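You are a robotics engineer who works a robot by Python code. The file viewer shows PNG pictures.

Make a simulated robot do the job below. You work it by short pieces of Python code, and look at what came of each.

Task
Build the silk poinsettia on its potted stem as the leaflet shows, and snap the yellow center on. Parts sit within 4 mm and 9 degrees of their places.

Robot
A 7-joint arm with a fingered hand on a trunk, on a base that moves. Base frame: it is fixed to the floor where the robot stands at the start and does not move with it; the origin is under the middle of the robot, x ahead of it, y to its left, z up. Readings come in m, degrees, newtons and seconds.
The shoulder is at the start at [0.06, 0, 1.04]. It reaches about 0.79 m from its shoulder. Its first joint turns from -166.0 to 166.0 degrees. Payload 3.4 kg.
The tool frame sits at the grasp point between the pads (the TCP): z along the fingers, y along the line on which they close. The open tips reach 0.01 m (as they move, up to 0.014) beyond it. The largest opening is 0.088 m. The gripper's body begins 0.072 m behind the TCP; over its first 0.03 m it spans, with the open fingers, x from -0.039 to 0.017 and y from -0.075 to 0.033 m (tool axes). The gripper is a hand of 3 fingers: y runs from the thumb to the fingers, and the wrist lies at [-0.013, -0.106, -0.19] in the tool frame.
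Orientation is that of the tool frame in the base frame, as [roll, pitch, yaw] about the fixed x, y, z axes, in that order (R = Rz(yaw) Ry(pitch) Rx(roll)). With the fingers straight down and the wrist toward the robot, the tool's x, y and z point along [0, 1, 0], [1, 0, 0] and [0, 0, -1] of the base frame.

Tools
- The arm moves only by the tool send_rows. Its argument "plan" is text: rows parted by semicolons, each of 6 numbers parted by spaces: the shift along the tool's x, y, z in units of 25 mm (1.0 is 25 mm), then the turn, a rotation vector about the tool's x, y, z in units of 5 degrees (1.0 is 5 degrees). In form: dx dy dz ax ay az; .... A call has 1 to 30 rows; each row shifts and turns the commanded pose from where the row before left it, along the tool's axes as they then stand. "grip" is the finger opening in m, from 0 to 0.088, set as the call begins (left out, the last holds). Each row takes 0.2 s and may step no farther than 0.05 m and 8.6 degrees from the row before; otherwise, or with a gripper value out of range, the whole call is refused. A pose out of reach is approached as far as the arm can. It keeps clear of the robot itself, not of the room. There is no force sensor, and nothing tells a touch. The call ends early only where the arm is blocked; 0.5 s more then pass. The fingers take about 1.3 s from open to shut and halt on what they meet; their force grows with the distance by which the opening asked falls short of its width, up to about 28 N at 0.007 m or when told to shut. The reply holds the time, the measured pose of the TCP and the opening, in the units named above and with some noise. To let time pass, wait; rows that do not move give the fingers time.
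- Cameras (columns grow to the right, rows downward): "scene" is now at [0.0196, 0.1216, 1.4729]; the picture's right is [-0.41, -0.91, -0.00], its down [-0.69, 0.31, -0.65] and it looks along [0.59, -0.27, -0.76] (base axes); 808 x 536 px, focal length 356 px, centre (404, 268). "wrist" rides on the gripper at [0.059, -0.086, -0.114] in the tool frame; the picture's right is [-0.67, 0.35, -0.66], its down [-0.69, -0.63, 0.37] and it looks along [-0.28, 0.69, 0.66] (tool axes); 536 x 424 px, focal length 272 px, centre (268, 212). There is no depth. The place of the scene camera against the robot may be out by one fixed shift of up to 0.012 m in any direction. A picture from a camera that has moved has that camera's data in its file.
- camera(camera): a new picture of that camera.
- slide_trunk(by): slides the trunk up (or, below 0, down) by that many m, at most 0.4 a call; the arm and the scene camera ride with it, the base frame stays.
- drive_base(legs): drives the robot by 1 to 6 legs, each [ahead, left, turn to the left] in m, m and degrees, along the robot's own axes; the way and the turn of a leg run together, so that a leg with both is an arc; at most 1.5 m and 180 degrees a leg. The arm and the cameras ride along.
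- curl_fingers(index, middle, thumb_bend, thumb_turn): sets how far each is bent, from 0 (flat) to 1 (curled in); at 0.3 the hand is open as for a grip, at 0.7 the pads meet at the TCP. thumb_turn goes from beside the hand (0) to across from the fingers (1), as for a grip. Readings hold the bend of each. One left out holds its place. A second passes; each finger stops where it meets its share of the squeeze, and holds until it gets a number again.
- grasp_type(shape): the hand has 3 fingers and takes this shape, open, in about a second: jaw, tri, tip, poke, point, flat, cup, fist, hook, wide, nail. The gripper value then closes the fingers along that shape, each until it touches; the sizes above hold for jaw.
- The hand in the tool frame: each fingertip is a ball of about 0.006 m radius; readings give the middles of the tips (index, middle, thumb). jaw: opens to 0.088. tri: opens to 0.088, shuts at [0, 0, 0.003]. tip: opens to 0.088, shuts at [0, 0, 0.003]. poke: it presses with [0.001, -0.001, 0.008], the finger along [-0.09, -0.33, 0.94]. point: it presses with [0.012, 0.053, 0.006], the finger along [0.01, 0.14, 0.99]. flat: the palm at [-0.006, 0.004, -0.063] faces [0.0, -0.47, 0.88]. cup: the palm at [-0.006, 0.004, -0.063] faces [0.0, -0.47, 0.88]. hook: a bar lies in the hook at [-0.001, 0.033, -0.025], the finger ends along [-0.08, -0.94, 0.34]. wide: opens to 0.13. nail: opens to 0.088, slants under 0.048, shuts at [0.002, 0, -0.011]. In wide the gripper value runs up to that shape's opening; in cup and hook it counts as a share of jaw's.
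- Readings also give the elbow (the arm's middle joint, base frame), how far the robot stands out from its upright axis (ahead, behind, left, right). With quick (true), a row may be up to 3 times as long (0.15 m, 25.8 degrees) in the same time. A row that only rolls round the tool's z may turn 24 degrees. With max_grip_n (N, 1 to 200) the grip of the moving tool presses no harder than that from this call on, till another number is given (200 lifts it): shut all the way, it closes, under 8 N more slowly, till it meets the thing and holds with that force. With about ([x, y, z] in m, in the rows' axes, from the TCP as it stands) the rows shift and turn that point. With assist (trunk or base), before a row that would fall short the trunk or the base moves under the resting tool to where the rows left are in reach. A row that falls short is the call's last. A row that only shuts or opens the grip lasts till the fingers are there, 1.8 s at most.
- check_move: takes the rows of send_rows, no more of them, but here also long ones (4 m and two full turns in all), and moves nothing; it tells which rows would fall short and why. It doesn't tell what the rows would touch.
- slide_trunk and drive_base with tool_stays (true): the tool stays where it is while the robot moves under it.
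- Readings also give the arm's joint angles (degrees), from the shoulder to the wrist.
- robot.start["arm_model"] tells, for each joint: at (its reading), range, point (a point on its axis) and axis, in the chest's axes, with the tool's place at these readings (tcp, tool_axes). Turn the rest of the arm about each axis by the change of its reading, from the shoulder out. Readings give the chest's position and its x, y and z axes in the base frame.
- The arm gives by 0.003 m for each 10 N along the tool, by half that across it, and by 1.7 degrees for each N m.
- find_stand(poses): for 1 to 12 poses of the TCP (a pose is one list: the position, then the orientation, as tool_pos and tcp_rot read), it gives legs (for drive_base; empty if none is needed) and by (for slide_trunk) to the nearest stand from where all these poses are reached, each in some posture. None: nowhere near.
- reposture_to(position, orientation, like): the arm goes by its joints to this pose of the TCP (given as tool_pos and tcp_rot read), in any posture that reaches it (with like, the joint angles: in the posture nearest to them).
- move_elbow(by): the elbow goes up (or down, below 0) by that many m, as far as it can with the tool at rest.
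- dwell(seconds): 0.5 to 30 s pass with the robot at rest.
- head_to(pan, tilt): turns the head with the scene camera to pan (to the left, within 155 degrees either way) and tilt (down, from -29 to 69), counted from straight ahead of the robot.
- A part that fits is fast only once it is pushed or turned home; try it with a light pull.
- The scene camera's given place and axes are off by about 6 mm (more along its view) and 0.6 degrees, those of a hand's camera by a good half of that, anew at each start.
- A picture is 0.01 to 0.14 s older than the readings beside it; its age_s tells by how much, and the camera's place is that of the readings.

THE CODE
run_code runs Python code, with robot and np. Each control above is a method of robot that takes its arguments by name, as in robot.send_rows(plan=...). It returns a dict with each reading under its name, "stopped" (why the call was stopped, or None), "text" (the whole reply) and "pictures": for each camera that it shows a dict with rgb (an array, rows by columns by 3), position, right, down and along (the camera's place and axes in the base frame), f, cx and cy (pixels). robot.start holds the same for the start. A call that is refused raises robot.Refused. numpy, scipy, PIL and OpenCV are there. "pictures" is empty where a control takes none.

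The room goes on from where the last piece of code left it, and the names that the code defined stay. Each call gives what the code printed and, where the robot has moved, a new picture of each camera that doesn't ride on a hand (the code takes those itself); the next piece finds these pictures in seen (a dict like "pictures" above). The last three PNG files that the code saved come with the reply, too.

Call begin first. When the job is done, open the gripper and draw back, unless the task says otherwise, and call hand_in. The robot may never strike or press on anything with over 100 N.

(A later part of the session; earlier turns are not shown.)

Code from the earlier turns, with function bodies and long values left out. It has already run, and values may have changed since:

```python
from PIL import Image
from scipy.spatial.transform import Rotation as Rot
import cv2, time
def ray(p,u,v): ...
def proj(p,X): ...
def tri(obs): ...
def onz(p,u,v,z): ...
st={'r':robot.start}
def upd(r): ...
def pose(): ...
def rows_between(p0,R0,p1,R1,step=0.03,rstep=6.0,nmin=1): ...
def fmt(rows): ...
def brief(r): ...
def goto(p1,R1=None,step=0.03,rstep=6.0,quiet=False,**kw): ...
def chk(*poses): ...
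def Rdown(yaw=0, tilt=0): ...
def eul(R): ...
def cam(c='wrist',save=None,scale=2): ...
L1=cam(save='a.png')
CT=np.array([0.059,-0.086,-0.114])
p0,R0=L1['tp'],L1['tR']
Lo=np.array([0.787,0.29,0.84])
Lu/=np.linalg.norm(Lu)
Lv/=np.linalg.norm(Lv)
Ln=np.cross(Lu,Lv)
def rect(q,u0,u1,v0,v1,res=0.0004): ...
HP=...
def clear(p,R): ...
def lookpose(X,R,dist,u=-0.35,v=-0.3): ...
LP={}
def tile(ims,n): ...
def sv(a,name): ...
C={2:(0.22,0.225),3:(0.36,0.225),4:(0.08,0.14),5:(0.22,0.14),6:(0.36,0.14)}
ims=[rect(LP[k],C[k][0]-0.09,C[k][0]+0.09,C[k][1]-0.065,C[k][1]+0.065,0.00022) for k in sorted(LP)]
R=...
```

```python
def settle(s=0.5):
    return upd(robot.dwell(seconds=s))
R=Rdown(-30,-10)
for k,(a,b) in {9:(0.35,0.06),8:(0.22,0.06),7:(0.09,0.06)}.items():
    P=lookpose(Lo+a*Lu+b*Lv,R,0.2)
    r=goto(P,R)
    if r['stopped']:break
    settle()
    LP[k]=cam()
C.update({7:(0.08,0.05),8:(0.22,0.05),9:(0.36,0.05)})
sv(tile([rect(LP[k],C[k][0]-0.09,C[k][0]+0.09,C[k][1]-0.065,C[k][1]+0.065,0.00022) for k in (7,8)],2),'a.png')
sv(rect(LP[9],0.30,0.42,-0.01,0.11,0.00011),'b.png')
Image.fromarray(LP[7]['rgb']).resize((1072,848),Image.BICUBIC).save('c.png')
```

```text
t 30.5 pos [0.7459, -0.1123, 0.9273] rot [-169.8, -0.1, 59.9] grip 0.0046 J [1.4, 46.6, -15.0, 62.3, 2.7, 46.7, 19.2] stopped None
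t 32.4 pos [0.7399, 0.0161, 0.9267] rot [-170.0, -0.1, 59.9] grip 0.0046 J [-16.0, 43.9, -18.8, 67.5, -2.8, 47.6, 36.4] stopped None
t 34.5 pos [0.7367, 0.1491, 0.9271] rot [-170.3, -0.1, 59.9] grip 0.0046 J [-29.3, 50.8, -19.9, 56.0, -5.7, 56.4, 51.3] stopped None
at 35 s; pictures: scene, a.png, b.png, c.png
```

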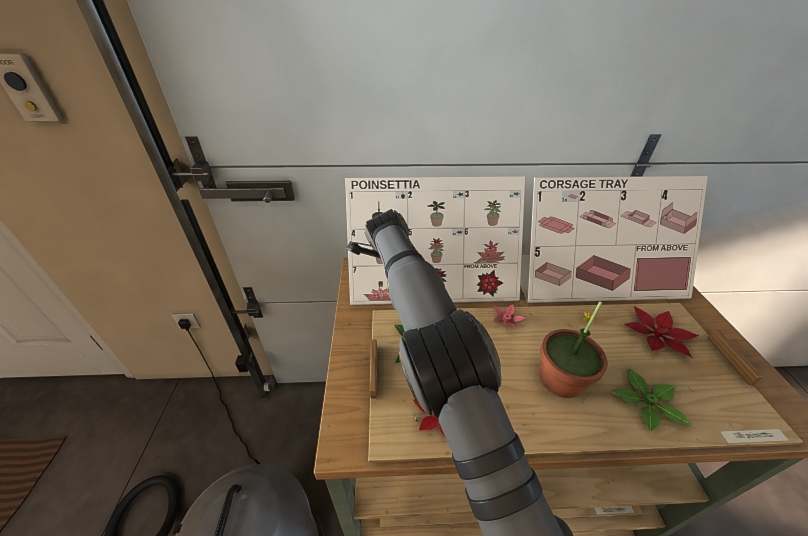

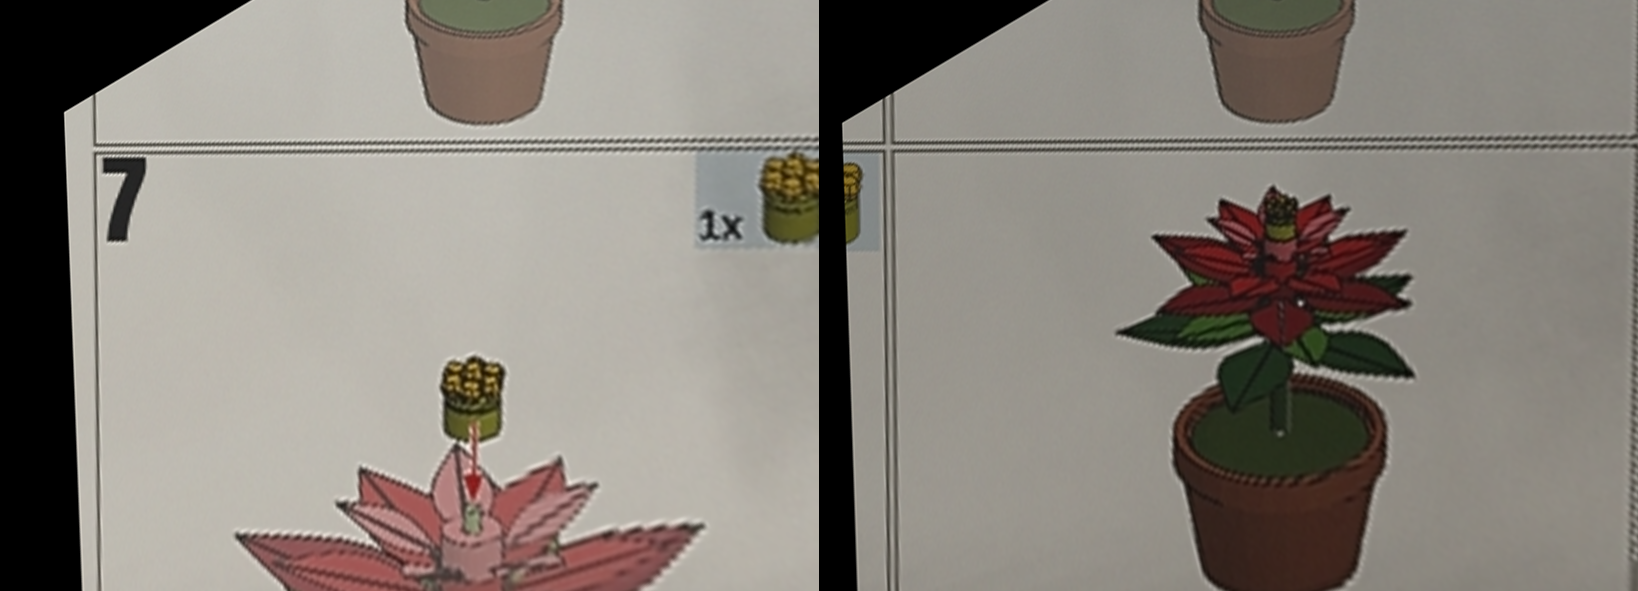

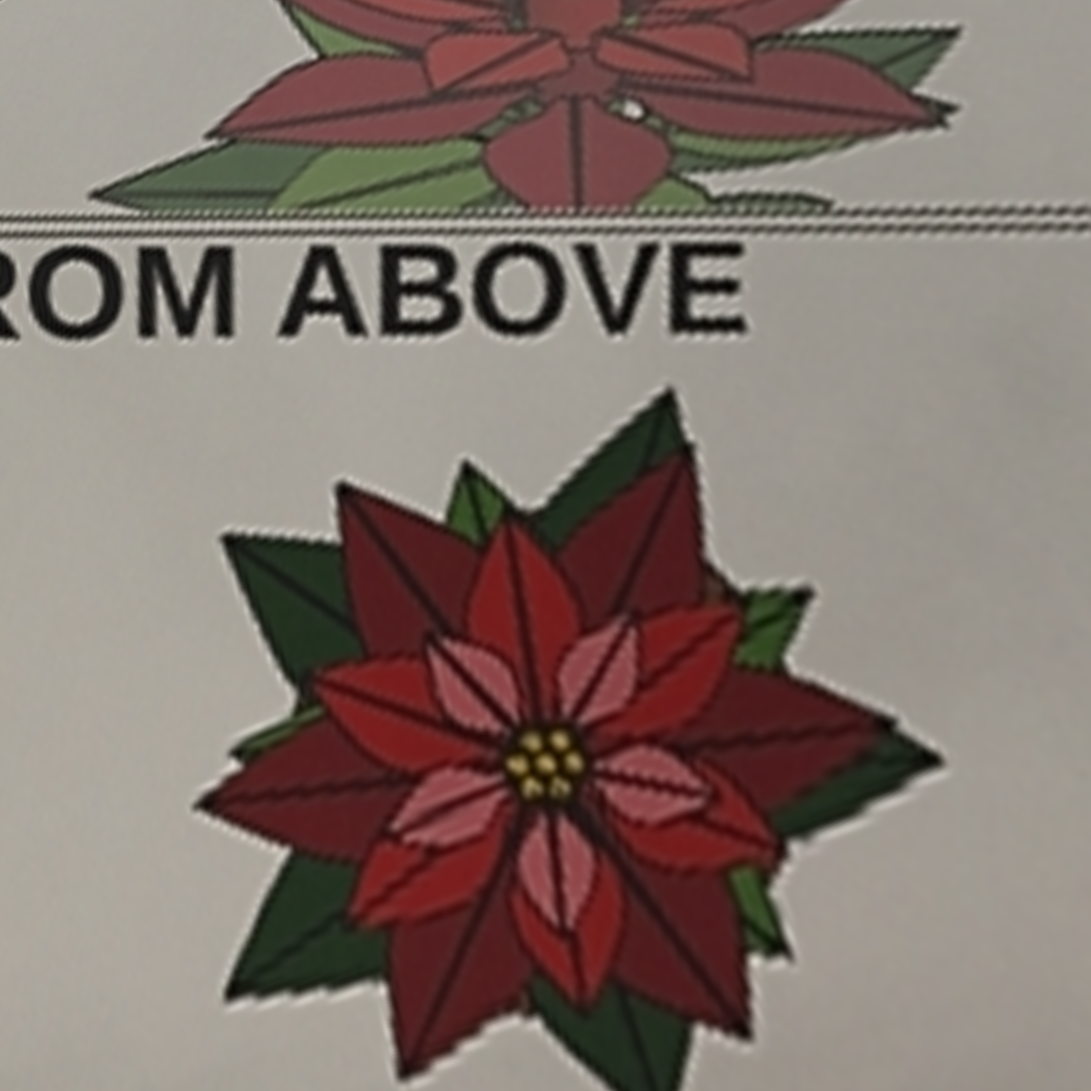

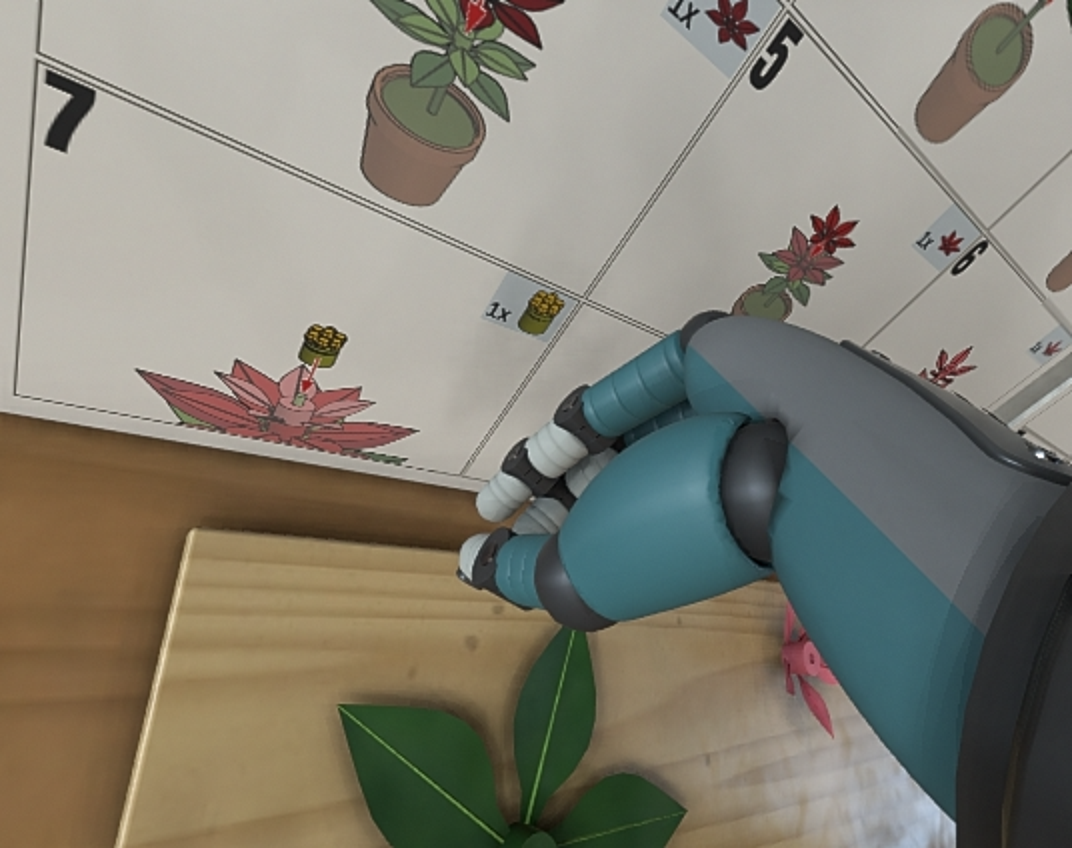

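```python
sv(rect(LP[9],0.29,0.43,-0.03,0.11,0.00013),'c.png')
goto([0.72,0.12,0.97],Rdown(-30,-10),quiet=True)
DG=np.array([0.665,0.103,0.855])
V=[]
def view(X,R,dist,u=-0.4,v=0.0,n=1):
    P=lookpose(np.array(X),R,dist,u,v)
    r=goto(P,R)
    settle()
    q=cam();V.append(q);return q
for R,d in [(Rdown(-30,-10),0.21),(Rdown(-60,0),0.21),(Rdown(0,-20),0.21),(Rdown(30,0),0.22),(Rdown(60,-10),0.22),(Rdown(0,10),0.22)]:
    P=lookpose(DG,R,d,-0.4,0);print(P,np.array(clear(P,R)),P+R@np.array([-0.013,-0.106,-0.19]))
qs=[cam() for i in range(6)]
print(np.array([q['position'] for q in qs]),np.array([q['along'] for q in qs]))
for i in range(4): brief(settle())
```

```text
[0.6284 0.0587 0.9241] [0.1381 0.9133] [0.5601 0.0831 1.1297]
[0.6052 0.0932 0.9214] [0.1783 0.9114] [0.541  0.1785 1.1114]
[0.6676 0.0463 0.9248] [0.0974 0.9133] [0.633  0.0333 1.1396]
[0.6703 0.0408 0.93  ] [0.1129 0.92  ] [ 0.585  -0.0235  1.12  ]
[0.7074 0.0634 0.9335] [0.0858 0.9226] [ 0.683  -0.0049  1.139 ]
[0.6259 0.0465 0.9243] [0.1609 0.9132] [0.4885 0.0335 1.093 ]
[[0.6957 0.2043 1.096 ]
 [0.6957 0.2043 1.096 ]
 [0.6957 0.2043 1.096 ]
 [0.6957 0.2043 1.096 ]
 [0.6957 0.2043 1.096 ]
 [0.6957 0.2043 1.096 ]] [[ 0.3514 -0.5327 -0.7699]
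 [ 0.3514 -0.5327 -0.7699]
 [ 0.3514 -0.5327 -0.7699]
 [ 0.3514 -0.5327 -0.7699]
 [ 0.3514 -0.5327 -0.7699]
 [ 0.3514 -0.5327 -0.7699]]
t 36.5 pos [0.7208, 0.1213, 0.9701] rot [-170.0, 0.1, 60.0] grip 0.0046 J [-28.6, 41.8, -20.5, 63.3, -6.3, 57.5, 47.6] stopped None
t 37.0 pos [0.7208, 0.1213, 0.97] rot [-170.0, 0.2, 60.0] grip 0.0046 J [-28.6, 41.8, -20.5, 63.3, -6.3, 57.5, 47.6] stopped None
t 37.5 pos [0.7208, 0.1213, 0.97] rot [-170.0, 0.2, 60.0] grip 0.0046 J [-28.6, 41.8, -20.5, 63.3, -6.3, 57.5, 47.6] stopped None
t 38.0 pos [0.7208, 0.1213, 0.97] rot [-170.0, 0.2, 60.0] grip 0.0046 J [-28.6, 41.8, -20.5, 63.3, -6.3, 57.5, 47.6] stopped None
at 38 s; pictures: scene, c.png
```

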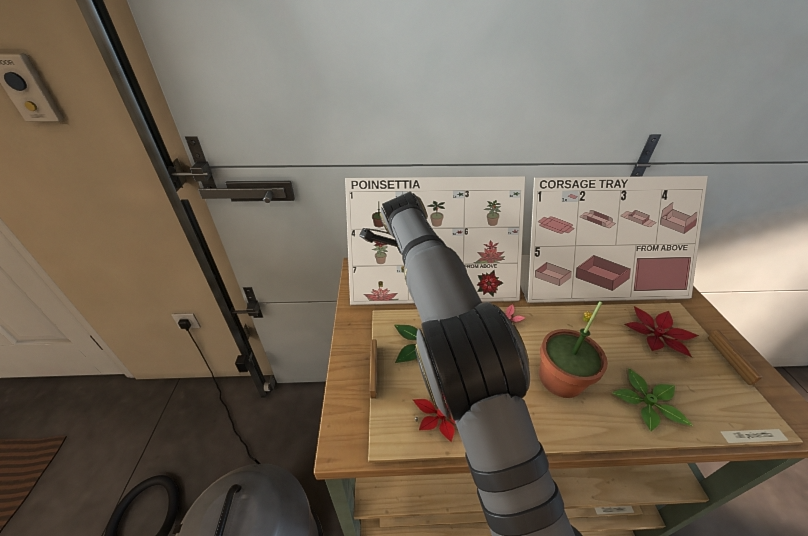

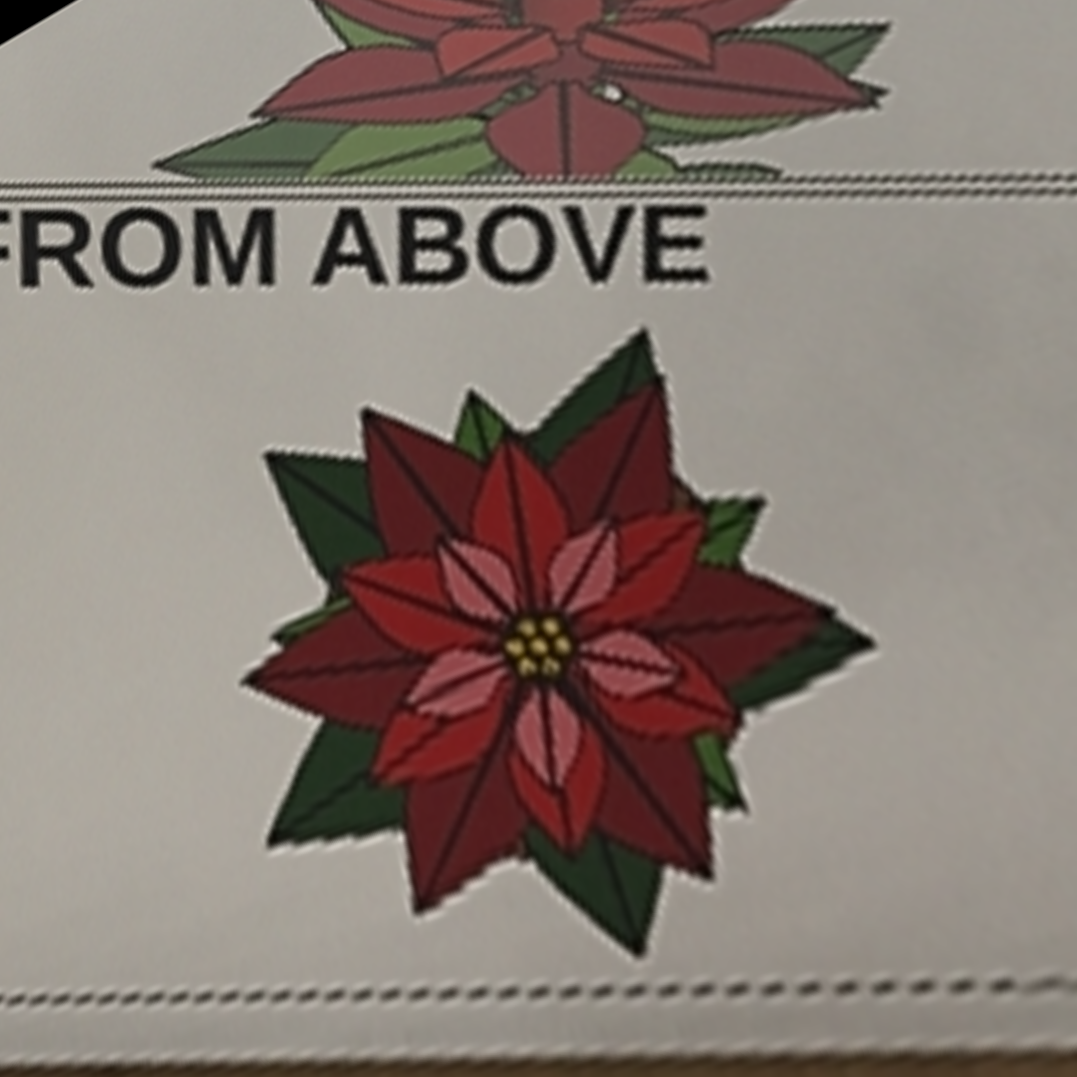

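```python
for R,d in [(Rdown(-30,-10),0.21),(Rdown(-60,0),0.21),(Rdown(0,-20),0.21),(Rdown(50,-10),0.22),(Rdown(25,0),0.22),(Rdown(0,10),0.22)]:
    view(DG,R,d)
sv(tile([q['rgb'] for q in V],3),'a.png')
def crop(q,X,half=40,s=6):
    u,v=proj(q,X);u=int(round(u));v=int(round(v))
    im=Image.fromarray(q['rgb']).crop((u-half,v-half,u+half,v+half)).resize((2*half*s,2*half*s),Image.BICUBIC)
    return np.array(im),(u-half,v-half)
cs=[crop(q,DG) for q in V];print([c[1] for c in cs])
sv(tile([c[0] for c in cs],3),'b.png')
```

```text
t 39.7 pos [0.6282, 0.0576, 0.9238] rot [-170.0, 0.1, 60.0] grip 0.0046 J [-33.6, 22.1, -25.6, 103.3, -13.7, 36.8, 50.8] stopped None
t 42.1 pos [0.6051, 0.0934, 0.9229] rot [-179.7, -0.2, 30.1] grip 0.0046 J [-55.8, 28.8, -37.1, 101.0, -24.7, 52.8, 97.5] stopped None
t 45.4 pos [0.6665, 0.0446, 0.9243] rot [-159.9, 0.0, 90.0] grip 0.0046 J [-8.7, 32.9, -6.5, 82.4, 3.4, 48.0, 1.8] stopped None
t 48.1 pos [0.7018, 0.0574, 0.932] rot [-169.9, 0.2, 139.9] grip 0.0046 J [10.2, 41.0, 15.3, 70.7, 12.9, 52.2, -56.5] stopped None
t 50.1 pos [0.665, 0.0395, 0.9312] rot [179.9, -0.1, 115.1] grip 0.0046 J [16.6, 22.8, 16.8, 102.5, 25.7, 24.3, -48.7] stopped None
t 52.3 pos [0.6247, 0.0468, 0.9233] rot [170.0, 0.1, 90.1] grip 0.0046 J [-27.5, 10.5, -22.3, 125.6, 31.0, -2.5, -24.5] stopped None
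[(114, 173), (118, 174), (115, 173), (111, 172), (116, 174), (118, 172)]
at 53 s; pictures: scene, a.png, b.png
```

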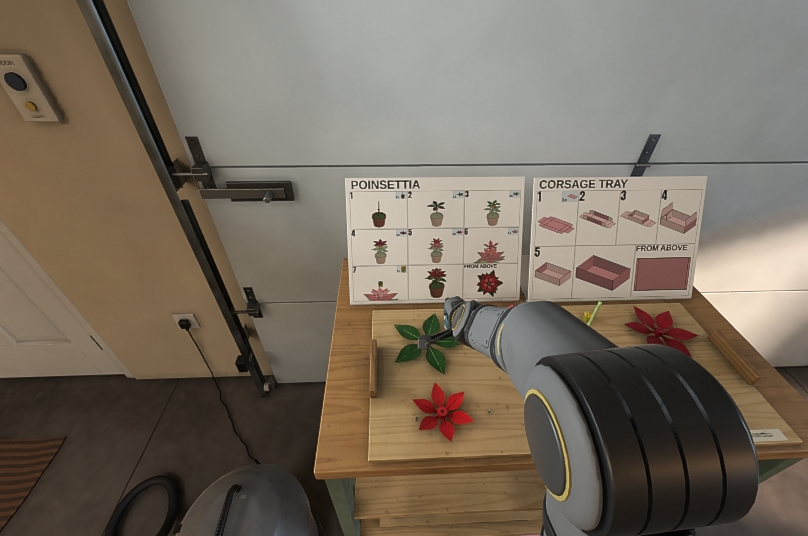

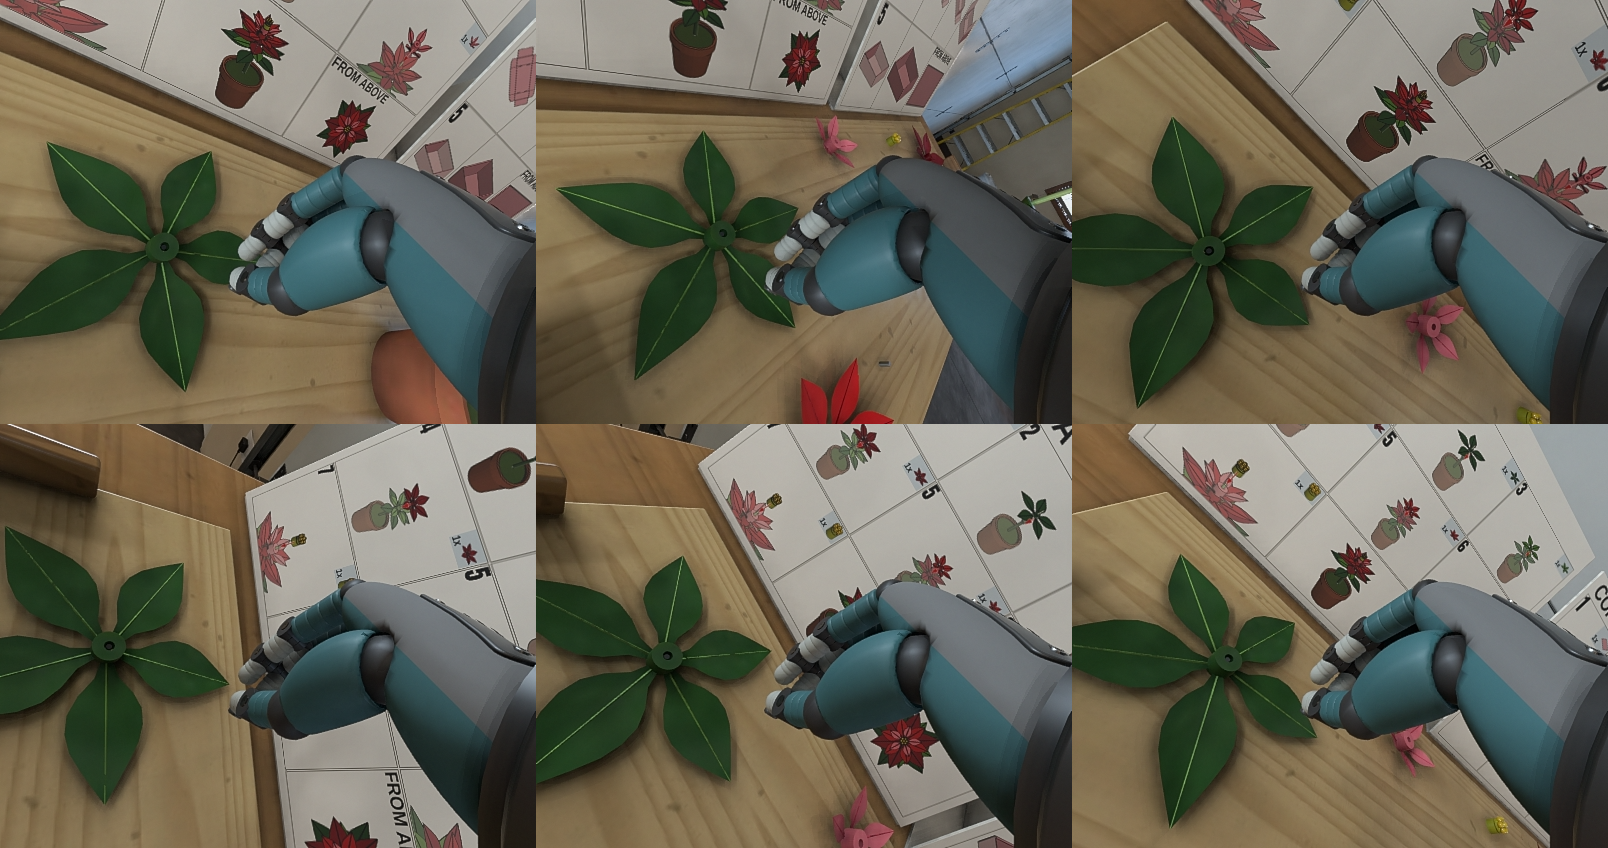

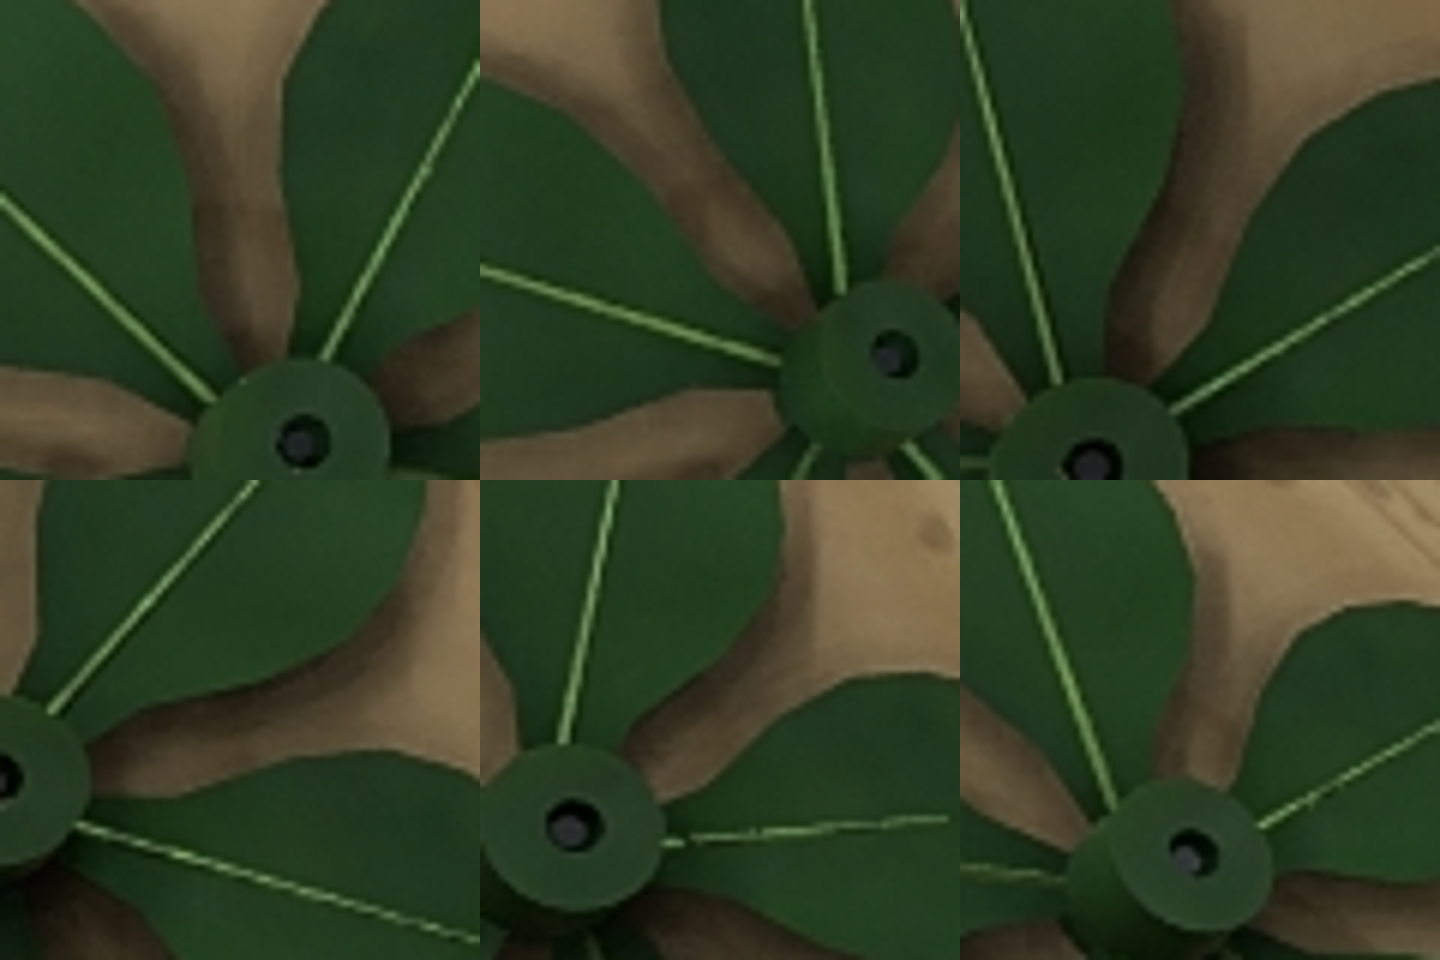

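```python
from scipy.optimize import least_squares
hm=np.ones((424,536),np.uint8)*255
cv2.fillPoly(hm,[np.array([[222,275],[232,240],[275,190],[345,148],[385,150],[536,215],[536,424],[470,424],[380,300],[300,325],[225,300]])],0)
allv=[LP[k] for k in sorted(LP)]+V
sift=cv2.SIFT_create(contrastThreshold=0.03)
res=0.0005;u0,u1,v0,v1=-0.02,0.62,-0.01,0.33
U_,V_=np.meshgrid(np.arange(u0,u1,res),np.arange(v1,v0,-res));XL=Lo+U_[...,None]*Lu+V_[...,None]*Lv
feats=[]
for q in allv:
    m=proj(q,XL).astype(np.float32)
    z=(XL-q['position'])@q['along']
    im=cv2.remap(q['rgb'],m[...,0]-.5,m[...,1]-.5,cv2.INTER_CUBIC)
    mk=cv2.remap(hm,m[...,0]-.5,m[...,1]-.5,cv2.INTER_NEAREST);mk[(z<0.02)|(z>0.33)]=0
    mk=cv2.erode(mk,np.ones((15,15),np.uint8))
    g=cv2.GaussianBlur(cv2.cvtColor(im,cv2.COLOR_RGB2GRAY),(0,0),1.0)
    feats.append((g,mk))
# tracks by patch correlation
obs=[];pts=[]
seen_pts=[]
for i,(g,mk) in enumerate(feats[:8]):
    c=cv2.goodFeaturesToTrack(g,60,0.08,22,mask=mk,blockSize=9)
    for x,y in c[:,0].astype(int):
        if any(abs(x-a)<16 and abs(y-b)<16 for a,b in seen_pts):continue
        h=16;s=30
        if x<h+s or y<h+s or x>g.shape[1]-h-s-1 or y>g.shape[0]-h-s-1 or mk[y-h:y+h+1,x-h:x+h+1].min()==0:continue
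        T=g[y-h:y+h+1,x-h:x+h+1];tr=[]
        for j,(g2,mk2) in enumerate(feats):
            if mk2[y,x]==0:continue
            cc=cv2.matchTemplate(g2[y-h-s:y+h+s+1,x-h-s:x+h+s+1],T,cv2.TM_CCOEFF_NORMED)
            yy,xx=np.unravel_index(cc.argmax(),cc.shape)
            if cc.max()<0.85 or min(xx,yy)==0 or max(xx,yy)==2*s:continue
            dx=0.5*(cc[yy,xx-1]-cc[yy,xx+1])/(cc[yy,xx-1]-2*cc[yy,xx]+cc[yy,xx+1]);dy=0.5*(cc[yy-1,xx]-cc[yy+1,xx])/(cc[yy-1,xx]-2*cc[yy,xx]+cc[yy+1,xx])
            X=Lo+(u0+(x+xx-s+dx)*res)*Lu+(v1-(y+yy-s+dy)*res)*Lv
            if mk2[y+yy-s,x+xx-s]==0: continue
            tr.append((j,proj(allv[j],X)))
        if len(tr)>=4:
            seen_pts.append((x,y));k=len(pts);pts.append(XL[y,x])
            obs+=[(j,k,uv) for j,uv in tr]
print(len(pts),len(obs),np.bincount([o[0] for o in obs]))
hole=[(114+303/6,173+441/6),(118+(894-480)/6,174+354/6),(115+(1093-960)/6,173+465/6),(109,222),(116+(574-480)/6,174+(826-480)/6),(118+(1193-960)/6,172+(853-480)/6)]
print(tri([(q,*h) for q,h in zip(V,hole)]))
for q in allv: print(q['tR'].T@(q['position']-q['tp']),q['tR'].T@q['along'])
```

```text
8 33 [3 1 0 4 3 0 5 3 6 1 5 1 0 1]
(array([0.6401, 0.0937, 0.8652]), [array([0.8, 2. ]), array([1.6, 5.6]), array([ 3.7, -2.2]), array([ 4.4, -3.2]), array([ 2.5, -0.3]), array([-0.8,  1.3])])
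[ 0.0605 -0.085  -0.1127] [-0.2863  0.6948  0.6598]
[ 0.0594 -0.0841 -0.1113] [-0.2875  0.6945  0.6596]
[ 0.0592 -0.0843 -0.1134] [-0.2859  0.6947  0.6602]
[ 0.0593 -0.0846 -0.1123] [-0.2848  0.6933  0.662 ]
[ 0.0602 -0.0829 -0.1106] [-0.2852  0.6944  0.6605]
[ 0.0596 -0.0837 -0.1146] [-0.2834  0.6951  0.6608]
[ 0.0604 -0.0853 -0.1138] [-0.2842  0.6958  0.6596]
[ 0.0599 -0.0854 -0.1133] [-0.2855  0.693   0.6619]
[ 0.0597 -0.0835 -0.1133] [-0.2859  0.6937  0.6611]
[ 0.0601 -0.0842 -0.1123] [-0.2833  0.6942  0.6617]
[ 0.06   -0.0834 -0.1135] [-0.2854  0.6953  0.6595]
[ 0.0575 -0.0842 -0.1143] [-0.2868  0.6944  0.66  ]
[ 0.0604 -0.0854 -0.1137] [-0.286   0.6951  0.6596]
[ 0.0596 -0.0849 -0.1143] [-0.2856  0.6946  0.6602]
at 53 s; pictures: none, as the robot has not moved
```

```python
sv(cv2.resize(tile([np.dstack([g*(mk>0)]*3) for g,mk in feats],3),None,fx=0.45,fy=0.45,interpolation=cv2.INTER_AREA),'a.png')
```

```text
at 53 s; pictures: a.png
```

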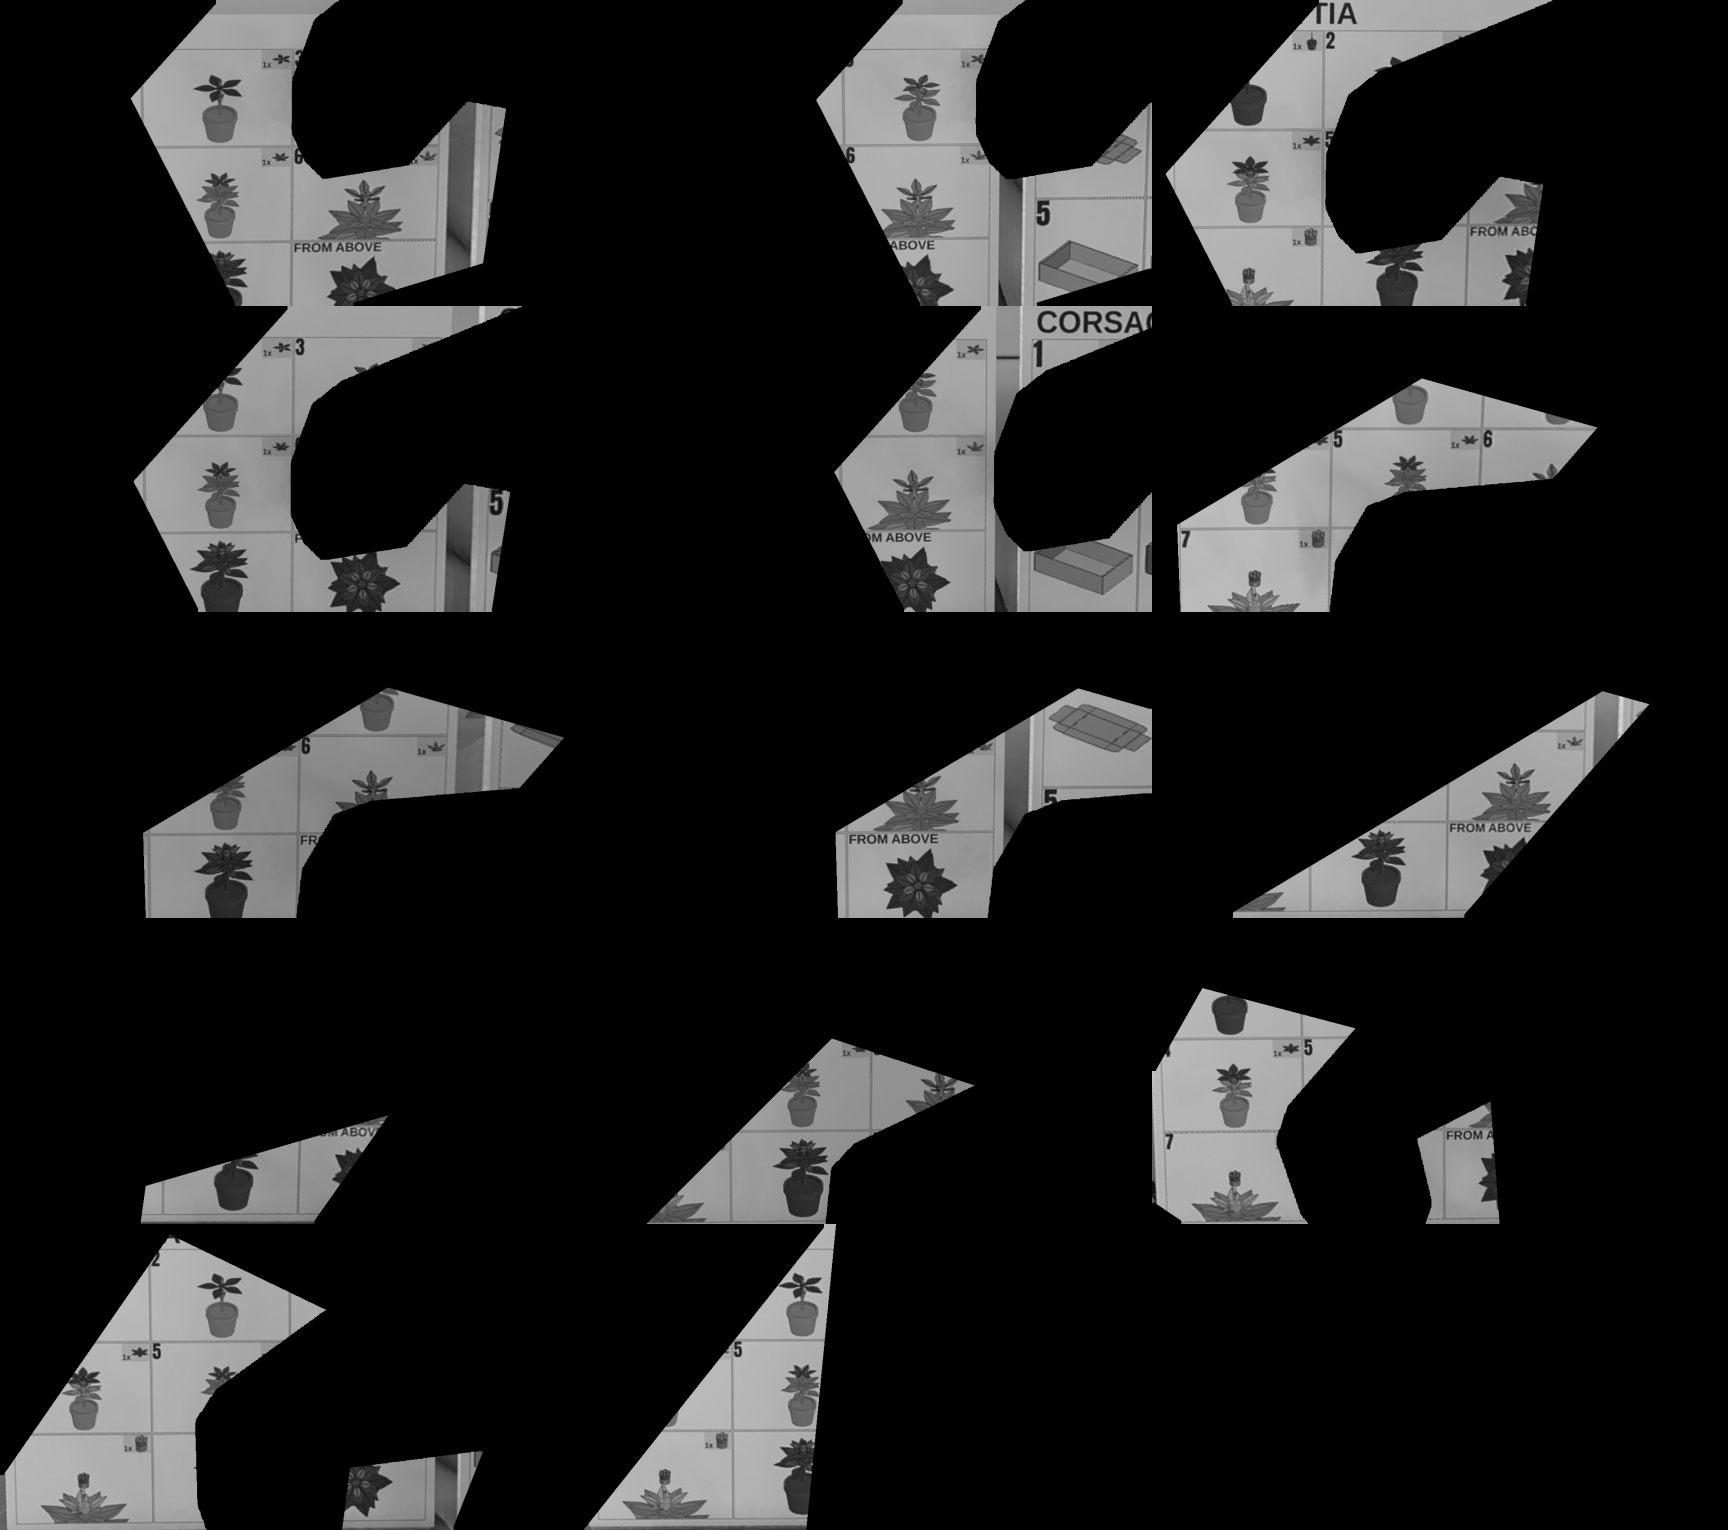

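```python
def corr(q,x):
    # x: camera-frame corrections (3 shift, 3 rot)
    B=np.stack([q['right0'],q['down0'],q['along0']],1)
    B2=B@Rot.from_rotvec(x[3:6]).as_matrix()
    o=dict(q);o.update(position=q['position0']+B@x[:3],right=B2[:,0],down=B2[:,1],along=B2[:,2]);return o
def keep0(q):
    if 'position0' not in q:
        B=np.stack([q['right'],q['down'],q['along']],1);u,s,vt=np.linalg.svd(B);B=u@vt
        q['position0']=np.array(q['position']);q['right0'],q['down0'],q['along0']=B.T
    return q
for q in allv: keep0(q)
def track(views,s=40,thr=0.8):
    U_,V_=np.meshgrid(np.arange(u0,u1,res),np.arange(v1,v0,-res));XL=Lo+U_[...,None]*Lu+V_[...,None]*Lv
    feats=[]
    for q in views:
        m=proj(q,XL).astype(np.float32);z=(XL-q['position'])@q['along']
        im=cv2.remap(q['rgb'],m[...,0]-.5,m[...,1]-.5,cv2.INTER_CUBIC)
        mk=cv2.remap(hm,m[...,0]-.5,m[...,1]-.5,cv2.INTER_NEAREST);mk[(z<0.02)|(z>0.36)]=0
        feats.append((cv2.GaussianBlur(cv2.cvtColor(im,cv2.COLOR_RGB2GRAY),(0,0),1.5),mk))
    obs=[];pts=[];sp=[];h=22
    for i,(g,mk) in enumerate(feats[:8]):
        c=cv2.goodFeaturesToTrack(g,80,0.05,20,mask=mk,blockSize=9)
        for x,y in c[:,0].astype(int):
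            if any(abs(x-a)<16 and abs(y-b)<16 for a,b in sp):continue
            if x<h+s or y<h+s or x>min(900,g.shape[1]-h-s-1) or y>g.shape[0]-h-s-1 or mk[y-h:y+h+1,x-h:x+h+1].min()==0:continue
            T=g[y-h:y+h+1,x-h:x+h+1];tr=[]
            for j,(g2,mk2) in enumerate(feats):
                cc=cv2.matchTemplate(g2[y-h-s:y+h+s+1,x-h-s:x+h+s+1],T,cv2.TM_CCOEFF_NORMED)
                yy,xx=np.unravel_index(cc.argmax(),cc.shape)
                if cc.max()<thr or min(xx,yy)==0 or max(xx,yy)==2*s:continue
                if mk2[y+yy-s-h:y+yy-s+h,x+xx-s-h:x+xx-s+h].min()==0: continue
                dx=0.5*(cc[yy,xx-1]-cc[yy,xx+1])/(cc[yy,xx-1]-2*cc[yy,xx]+cc[yy,xx+1]);dy=0.5*(cc[yy-1,xx]-cc[yy+1,xx])/(cc[yy-1,xx]-2*cc[yy,xx]+cc[yy+1,xx])
                tr.append((j,proj(views[j],Lo+(u0+(x+xx-s+dx)*res)*Lu+(v1-(y+yy-s+dy)*res)*Lv)))
            if len(tr)>=3:
                sp.append((x,y));k=len(pts);pts.append(XL[y,x]);obs+=[(j,k,uv) for j,uv in tr]
    return np.array(pts),obs
def ba(views,pts,obs,x0=np.zeros(6),extra=0):
    J=np.array([o[0] for o in obs]);K=np.array([o[1] for o in obs]);UV=np.array([o[2] for o in obs])
    def f(z):
        x=z[:6];P=z[8:].reshape(-1,3);out=np.zeros_like(UV)
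        for j,q in enumerate(views):
            m=J==j
            if m.any():
                c=corr(q,x);uv=(proj(c,P[K[m]])-[268,212])/c['f']
                if extra: uv=uv*(1+z[6]+z[7]*(uv**2).sum(1,keepdims=True))
                out[m]=uv*c['f']+[268,212]-UV[m]
        return np.r_[out.ravel(),x[:3]/0.01,x[3:]/0.02,z[6:8]/0.1]
    s=least_squares(f,np.r_[x0,0,0,pts.ravel()],loss='soft_l1',f_scale=0.7,x_scale='jac',max_nfev=40)
    e=f(s.x)[:2*len(obs)].reshape(-1,2)
    print('x',s.x[:3]*1000,np.degrees(s.x[3:6]),s.x[6:8],'med err',np.median(np.linalg.norm(e,axis=1)))
    return s.x[:6],s.x[8:].reshape(-1,3),e,J
Lo=Lo+Ln*0.015;X6=np.zeros(6);v0=-0.03
for it in range(2):
    vs=[corr(q,X6) for q in allv]
    pts,obs=track(vs,s=40 if it==0 else 14,thr=0.85 if it==0 else 0.92);print(len(pts),len(obs),np.bincount([o[0] for o in obs]))
    X6,P,e,J=ba(allv,pts,obs,X6)
    c=np.median(P,0);good=np.abs((P-c)@Ln)<0.01
    c=P[good].mean(0);n=np.linalg.svd(P[good]-c)[2][2];n*=np.sign(n@Ln);print('plane',c,n,np.std((P[good]-c)@n))
    Lo=Lo-n*((Lo-c)@n);Ln=n;Lu=np.cross([0,0,1],n);Lu/=np.linalg.norm(Lu);Lv=np.cross(n,Lu)
print(Lo,Lu,Lv)
for j in range(len(allv)): print(j,e[J==j].mean(0),e[J==j].std(0))
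```

```text
148 657 [90 44 69 61 51 20 37 48 65 24 32 29 39 48]
x [ 3.3579 -0.7148  5.3501] [0.3952 0.0825 0.0526] [-0. -0.] med err 0.5702125740652529
plane [0.8254 0.0073 0.9457] [-0.8634 -0.0394  0.5031] 0.00043144902033187045
110 549 [52 25 61 45 36 33 27 36 58 26 24 33 37 56]
x [ 3.3139 -0.5746  5.6048] [0.3552 0.0764 0.0579] [-0. -0.] med err 0.550346540115442
plane [0.821  0.0288 0.9395] [-0.8645 -0.0393  0.5011] 0.0005878155089496921
[0.7607 0.289  0.8558] [ 0.0454 -0.999   0.    ] [0.5006 0.0227 0.8654]
0 [ 0.0226 -0.342 ] [0.1906 0.5766]
1 [-0.0519  0.3352] [0.1682 0.0807]
2 [0.1861 0.2632] [0.2319 0.3088]
3 [ 0.1303 -0.8234] [1.0689 0.6281]
4 [-0.3889  0.7502] [0.2259 0.2786]
5 [-0.7413  0.2739] [0.3    0.2683]
6 [ 0.204  -0.8262] [0.3501 0.4503]
7 [ 0.1666 -0.4264] [0.2465 0.1629]
8 [0.0158 0.128 ] [0.6371 0.2436]
9 [0.1025 0.737 ] [1.6078 0.2706]
10 [0.2714 0.3489] [0.1998 0.2915]
11 [-0.4338 -0.1391] [0.2715 0.2619]
12 [0.1653 0.2966] [0.922  0.7072]
13 [ 0.0355 -0.4142] [0.2701 0.2202]
at 53 s; pictures: none, as the robot has not moved
```

```python
cpos=np.mean([q['tR'].T@(q['position0']-q['tp']) for q in allv],0)
cB=Rot.from_matrix(np.array([q['tR'].T@np.stack([q['right0'],q['down0'],q['along0']],1) for q in allv])).mean().as_matrix()
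print(cpos,cB.T)
def fromtool(q,w=1.0):
    o=dict(q);o['position0']=w*(q['tp']+q['tR']@cpos)+(1-w)*q['position0']
    B=Rot.from_matrix(np.array([q['tR']@cB,np.stack([q['right0'],q['down0'],q['along0']],1)])).mean(weights=[w+1e-9,1-w+1e-9]).as_matrix()
    o['right0'],o['down0'],o['along0']=B.T;return o
tips={0:[(48,142),(212,152),None,(185.5,391),None],1:[(21,188),(167.5,131),(261,208),(258.5,328),(100,379.5)],2:[(100.5,117),(240,187),(236.5,324),(66.5,407.5),None],3:[(183,139),(228,260.5),(105,380),None,(5.5,103)],4:[(146.5,132),(234,226.5),(194.5,356.5),None,None],5:[(110,130),(222,196),(244,314),(98.5,403),None]}
obs2=list(obs);pts2=list(P)
for k in range(5):
    ob=[(8+j,len(pts2),np.array(tips[j][k])) for j in tips if tips[j][k] is not None]
    obs2+=ob;pts2.append(tri([(corr(allv[j],X6),*uv) for j,_,uv in ob])[0])
for rep in range(4):
    obs2+=[(8+j,len(pts2),np.array(h)) for j,h in enumerate(hole)];pts2.append(np.array([0.64,0.094,0.865]))
pts2=np.array(pts2)
for w in (0,0.5,1):
    x,P2,e,J=ba([fromtool(q,w) for q in allv],pts2,obs2,X6);print(P2[-9:-3]);print(np.round(e[-6:].T,1))
x,P2,e,J=ba(allv,pts2,obs2,X6,extra=1)
```

```text
[ 0.0597 -0.0843 -0.1131] [[-0.6699  0.3483 -0.6557]
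 [-0.6854 -0.6296  0.3658]
 [-0.2854  0.6945  0.6605]]
x [ 3.4812 -0.3213  5.6693] [0.3604 0.0544 0.0604] [-0. -0.] med err 0.5819572631712994
[[0.6908 0.1644 0.8651]
 [0.7262 0.0688 0.8649]
 [0.6471 0.0033 0.8618]
 [0.5602 0.0601 0.8626]
 [0.5884 0.1598 0.8651]
 [0.6427 0.0917 0.8727]]
[[-1.  -0.2  0.3 -0.4  1.6  0.3]
 [ 0.3  0.9  0.   0.1  0.3 -1.1]]
x [ 3.2266 -0.0923  4.9711] [ 0.3296  0.213  -0.0039] [0. 0.] med err 0.47528469140542734
[[0.6902 0.1643 0.8649]
 [0.7254 0.0685 0.8653]
 [0.646  0.0036 0.8632]
 [0.5596 0.0602 0.864 ]
 [0.5873 0.1598 0.8649]
 [0.6418 0.0914 0.8732]]
[[-0.3  0.1  0.2  0.1 -0.   0.3]
 [ 0.6  0.9 -0.3  0.5  0.1 -0.9]]
x [2.9866 0.2151 4.4011] [ 0.3068  0.3746 -0.0768] [0. 0.] med err 0.777633150951982
[[0.6898 0.1642 0.8645]
 [0.7245 0.0682 0.8659]
 [0.6449 0.0039 0.8646]
 [0.5591 0.0603 0.8651]
 [0.5863 0.1597 0.8648]
 [0.641  0.0911 0.8735]]
[[ 0.3  0.1  0.1  0.7 -1.7  0.2]
 [ 0.7  0.8 -0.8  1.  -0.1 -0.8]]
x [ 3.3954 -0.342   4.1311] [0.4038 0.1229 0.0623] [ 0.0081 -0.0016] med err 0.5684395583218464
at 53 s; pictures: none, as the robot has not moved
```

```python
X6,P2,e,J=ba([fromtool(q,0.5) for q in allv],pts2,obs2,X6)
def cal(q): return corr(fromtool(keep0(q),0.5),X6)
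Vc=[cal(q) for q in V]
print('board corner',tri([(Vc[2],94,22),(Vc[3],229,105),(Vc[4],167,85),(Vc[5],95,68),(cal(LP[7]),95,264)]))
def top(q,c,z,half=0.1,res=0.00025):
    # top view: up = +x, right = -y
    a=np.arange(-half,half,res)+res/2
    Yg,Xg=np.meshgrid(c[1]-a,c[0]-a)
    m=proj(q,np.stack([Xg,Yg,np.full_like(Xg,z)],-1)).astype(np.float32)
    return cv2.remap(q['rgb'],m[...,0]-.5,m[...,1]-.5,cv2.INTER_CUBIC)
def gam(a,g=0.6): return (255*(a/255.)**g).astype(np.uint8)
DG=P2[-4];print(DG)
sv(gam(tile([top(q,DG,DG[2],0.02,0.00008) for q in Vc],3)),'a.png')
goto([0.62,0.06,1.0],Rdown(0,0))
for sh in ('jaw','tri','nail','tip'):
    r=upd(robot.grasp_type(shape=sh))
    for g in (0.04,0.03,0.018,0.012):
        r=upd(robot.send_rows(plan='0 0 0 0 0 0',grip=g));print(sh,g,r['grip_width'],r['bend'],r['fingertips'])
        if g==0.018: globals()['im_'+sh]=cam()['rgb']
sv(cv2.resize(tile([i[130:370,180:420] for i in (im_jaw,im_tri,im_nail,im_tip)],2),None,fx=2.5,fy=2.5,interpolation=cv2.INTER_CUBIC),'b.png')
```

```text
x [ 3.2266 -0.0923  4.9711] [ 0.3296  0.213  -0.0039] [0. 0.] med err 0.47528469140542734
board corner (array([0.7369, 0.2155, 0.8591]), [array([ 0. , -0.8]), array([-0. ,  1.2]), array([ 0.2, -0.1]), array([-1.1, -1. ]), array([0.1, 0.8])])
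[0.6418 0.0914 0.8732]
t 54.8 pos [0.6201, 0.0605, 1.0002] rot [179.9, 0.1, 89.9] grip 0.0046 J [-74.3, 12.8, -72.1, 111.5, 17.3, 28.2, -6.0] stopped None
jaw 0.04 0.0394 [0.52, 0.52, 0.52, 1.0] [[0.0056, 0.0254, 0.0031], [-0.0086, 0.0256, 0.0028], [-0.0001, -0.0261, 0.002]]
jaw 0.03 0.0283 [0.57, 0.56, 0.58, 1.0] [[0.0049, 0.0195, 0.0035], [-0.0089, 0.0211, 0.0041], [0.0001, -0.0209, 0.002]]
jaw 0.018 0.0181 [0.63, 0.62, 0.62, 1.0] [[0.0047, 0.0145, 0.0032], [-0.0079, 0.0143, 0.004], [0.0004, -0.0153, 0.0018]]
jaw 0.012 0.0114 [0.67, 0.66, 0.66, 1.0] [[0.0047, 0.0106, 0.0026], [-0.0092, 0.0107, 0.0033], [0.0001, -0.0079, 0.0019]]
tri 0.04 0.0381 [0.52, 0.52, 0.52, 1.0] [[0.0074, 0.0263, 0.0029], [-0.0063, 0.0255, 0.0039], [-0.0005, -0.026, 0.0025]]
tri 0.03 0.0291 [0.57, 0.57, 0.56, 1.0] [[0.0065, 0.02, 0.0036], [-0.0064, 0.02, 0.0028], [-0.0002, -0.0215, 0.0019]]
tri 0.018 0.0175 [0.62, 0.62, 0.62, 1.0] [[0.0084, 0.0153, 0.0043], [-0.0066, 0.014, 0.0036], [-0.0001, -0.0162, 0.0026]]
tri 0.012 0.0098 [0.64, 0.65, 0.66, 1.0] [[0.0075, 0.0112, 0.0036], [-0.0065, 0.0118, 0.0024], [0.0001, -0.012, 0.0035]]
nail 0.04 0.0399 [0.6, 0.93, 0.39, 1.0] [[0.0013, 0.0267, -0.01], [-0.0086, -0.0035, -0.0406], [0.0008, -0.025, -0.0107]]
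nail 0.03 0.0301 [0.66, 0.93, 0.48, 1.0] [[0.001, 0.0214, -0.0108], [-0.0072, -0.0034, -0.04], [0.0014, -0.021, -0.0115]]
nail 0.018 0.0177 [0.72, 0.93, 0.5, 1.0] [[0.0025, 0.0153, -0.0103], [-0.0072, -0.0034, -0.04], [0.0021, -0.0162, -0.0104]]
nail 0.012 0.0114 [0.73, 0.93, 0.5, 1.0] [[0.0027, 0.0116, -0.0099], [-0.0066, -0.0028, -0.038], [0.002, -0.0128, -0.0107]]
tip 0.04 0.0375 [0.52, 0.93, 0.53, 1.0] [[0.0002, 0.0248, 0.004], [-0.0075, -0.0021, -0.04], [0.0004, -0.0257, 0.0034]]
tip 0.03 0.0269 [0.56, 0.93, 0.58, 1.0] [[-0.0007, 0.0195, 0.0046], [-0.0075, -0.0021, -0.04], [0.0005, -0.0214, 0.0017]]
tip 0.018 0.0157 [0.61, 0.93, 0.62, 1.0] [[0.0001, 0.0133, 0.0039], [-0.0075, -0.0021, -0.04], [0.0001, -0.0163, 0.0027]]
tip 0.012 0.0109 [0.65, 0.93, 0.65, 1.0] [[0.0011, 0.0111, 0.0025], [-0.0075, -0.0021, -0.04], [0.0007, -0.0124, 0.003]]
at 79 s; pictures: scene, a.png, b.png
```

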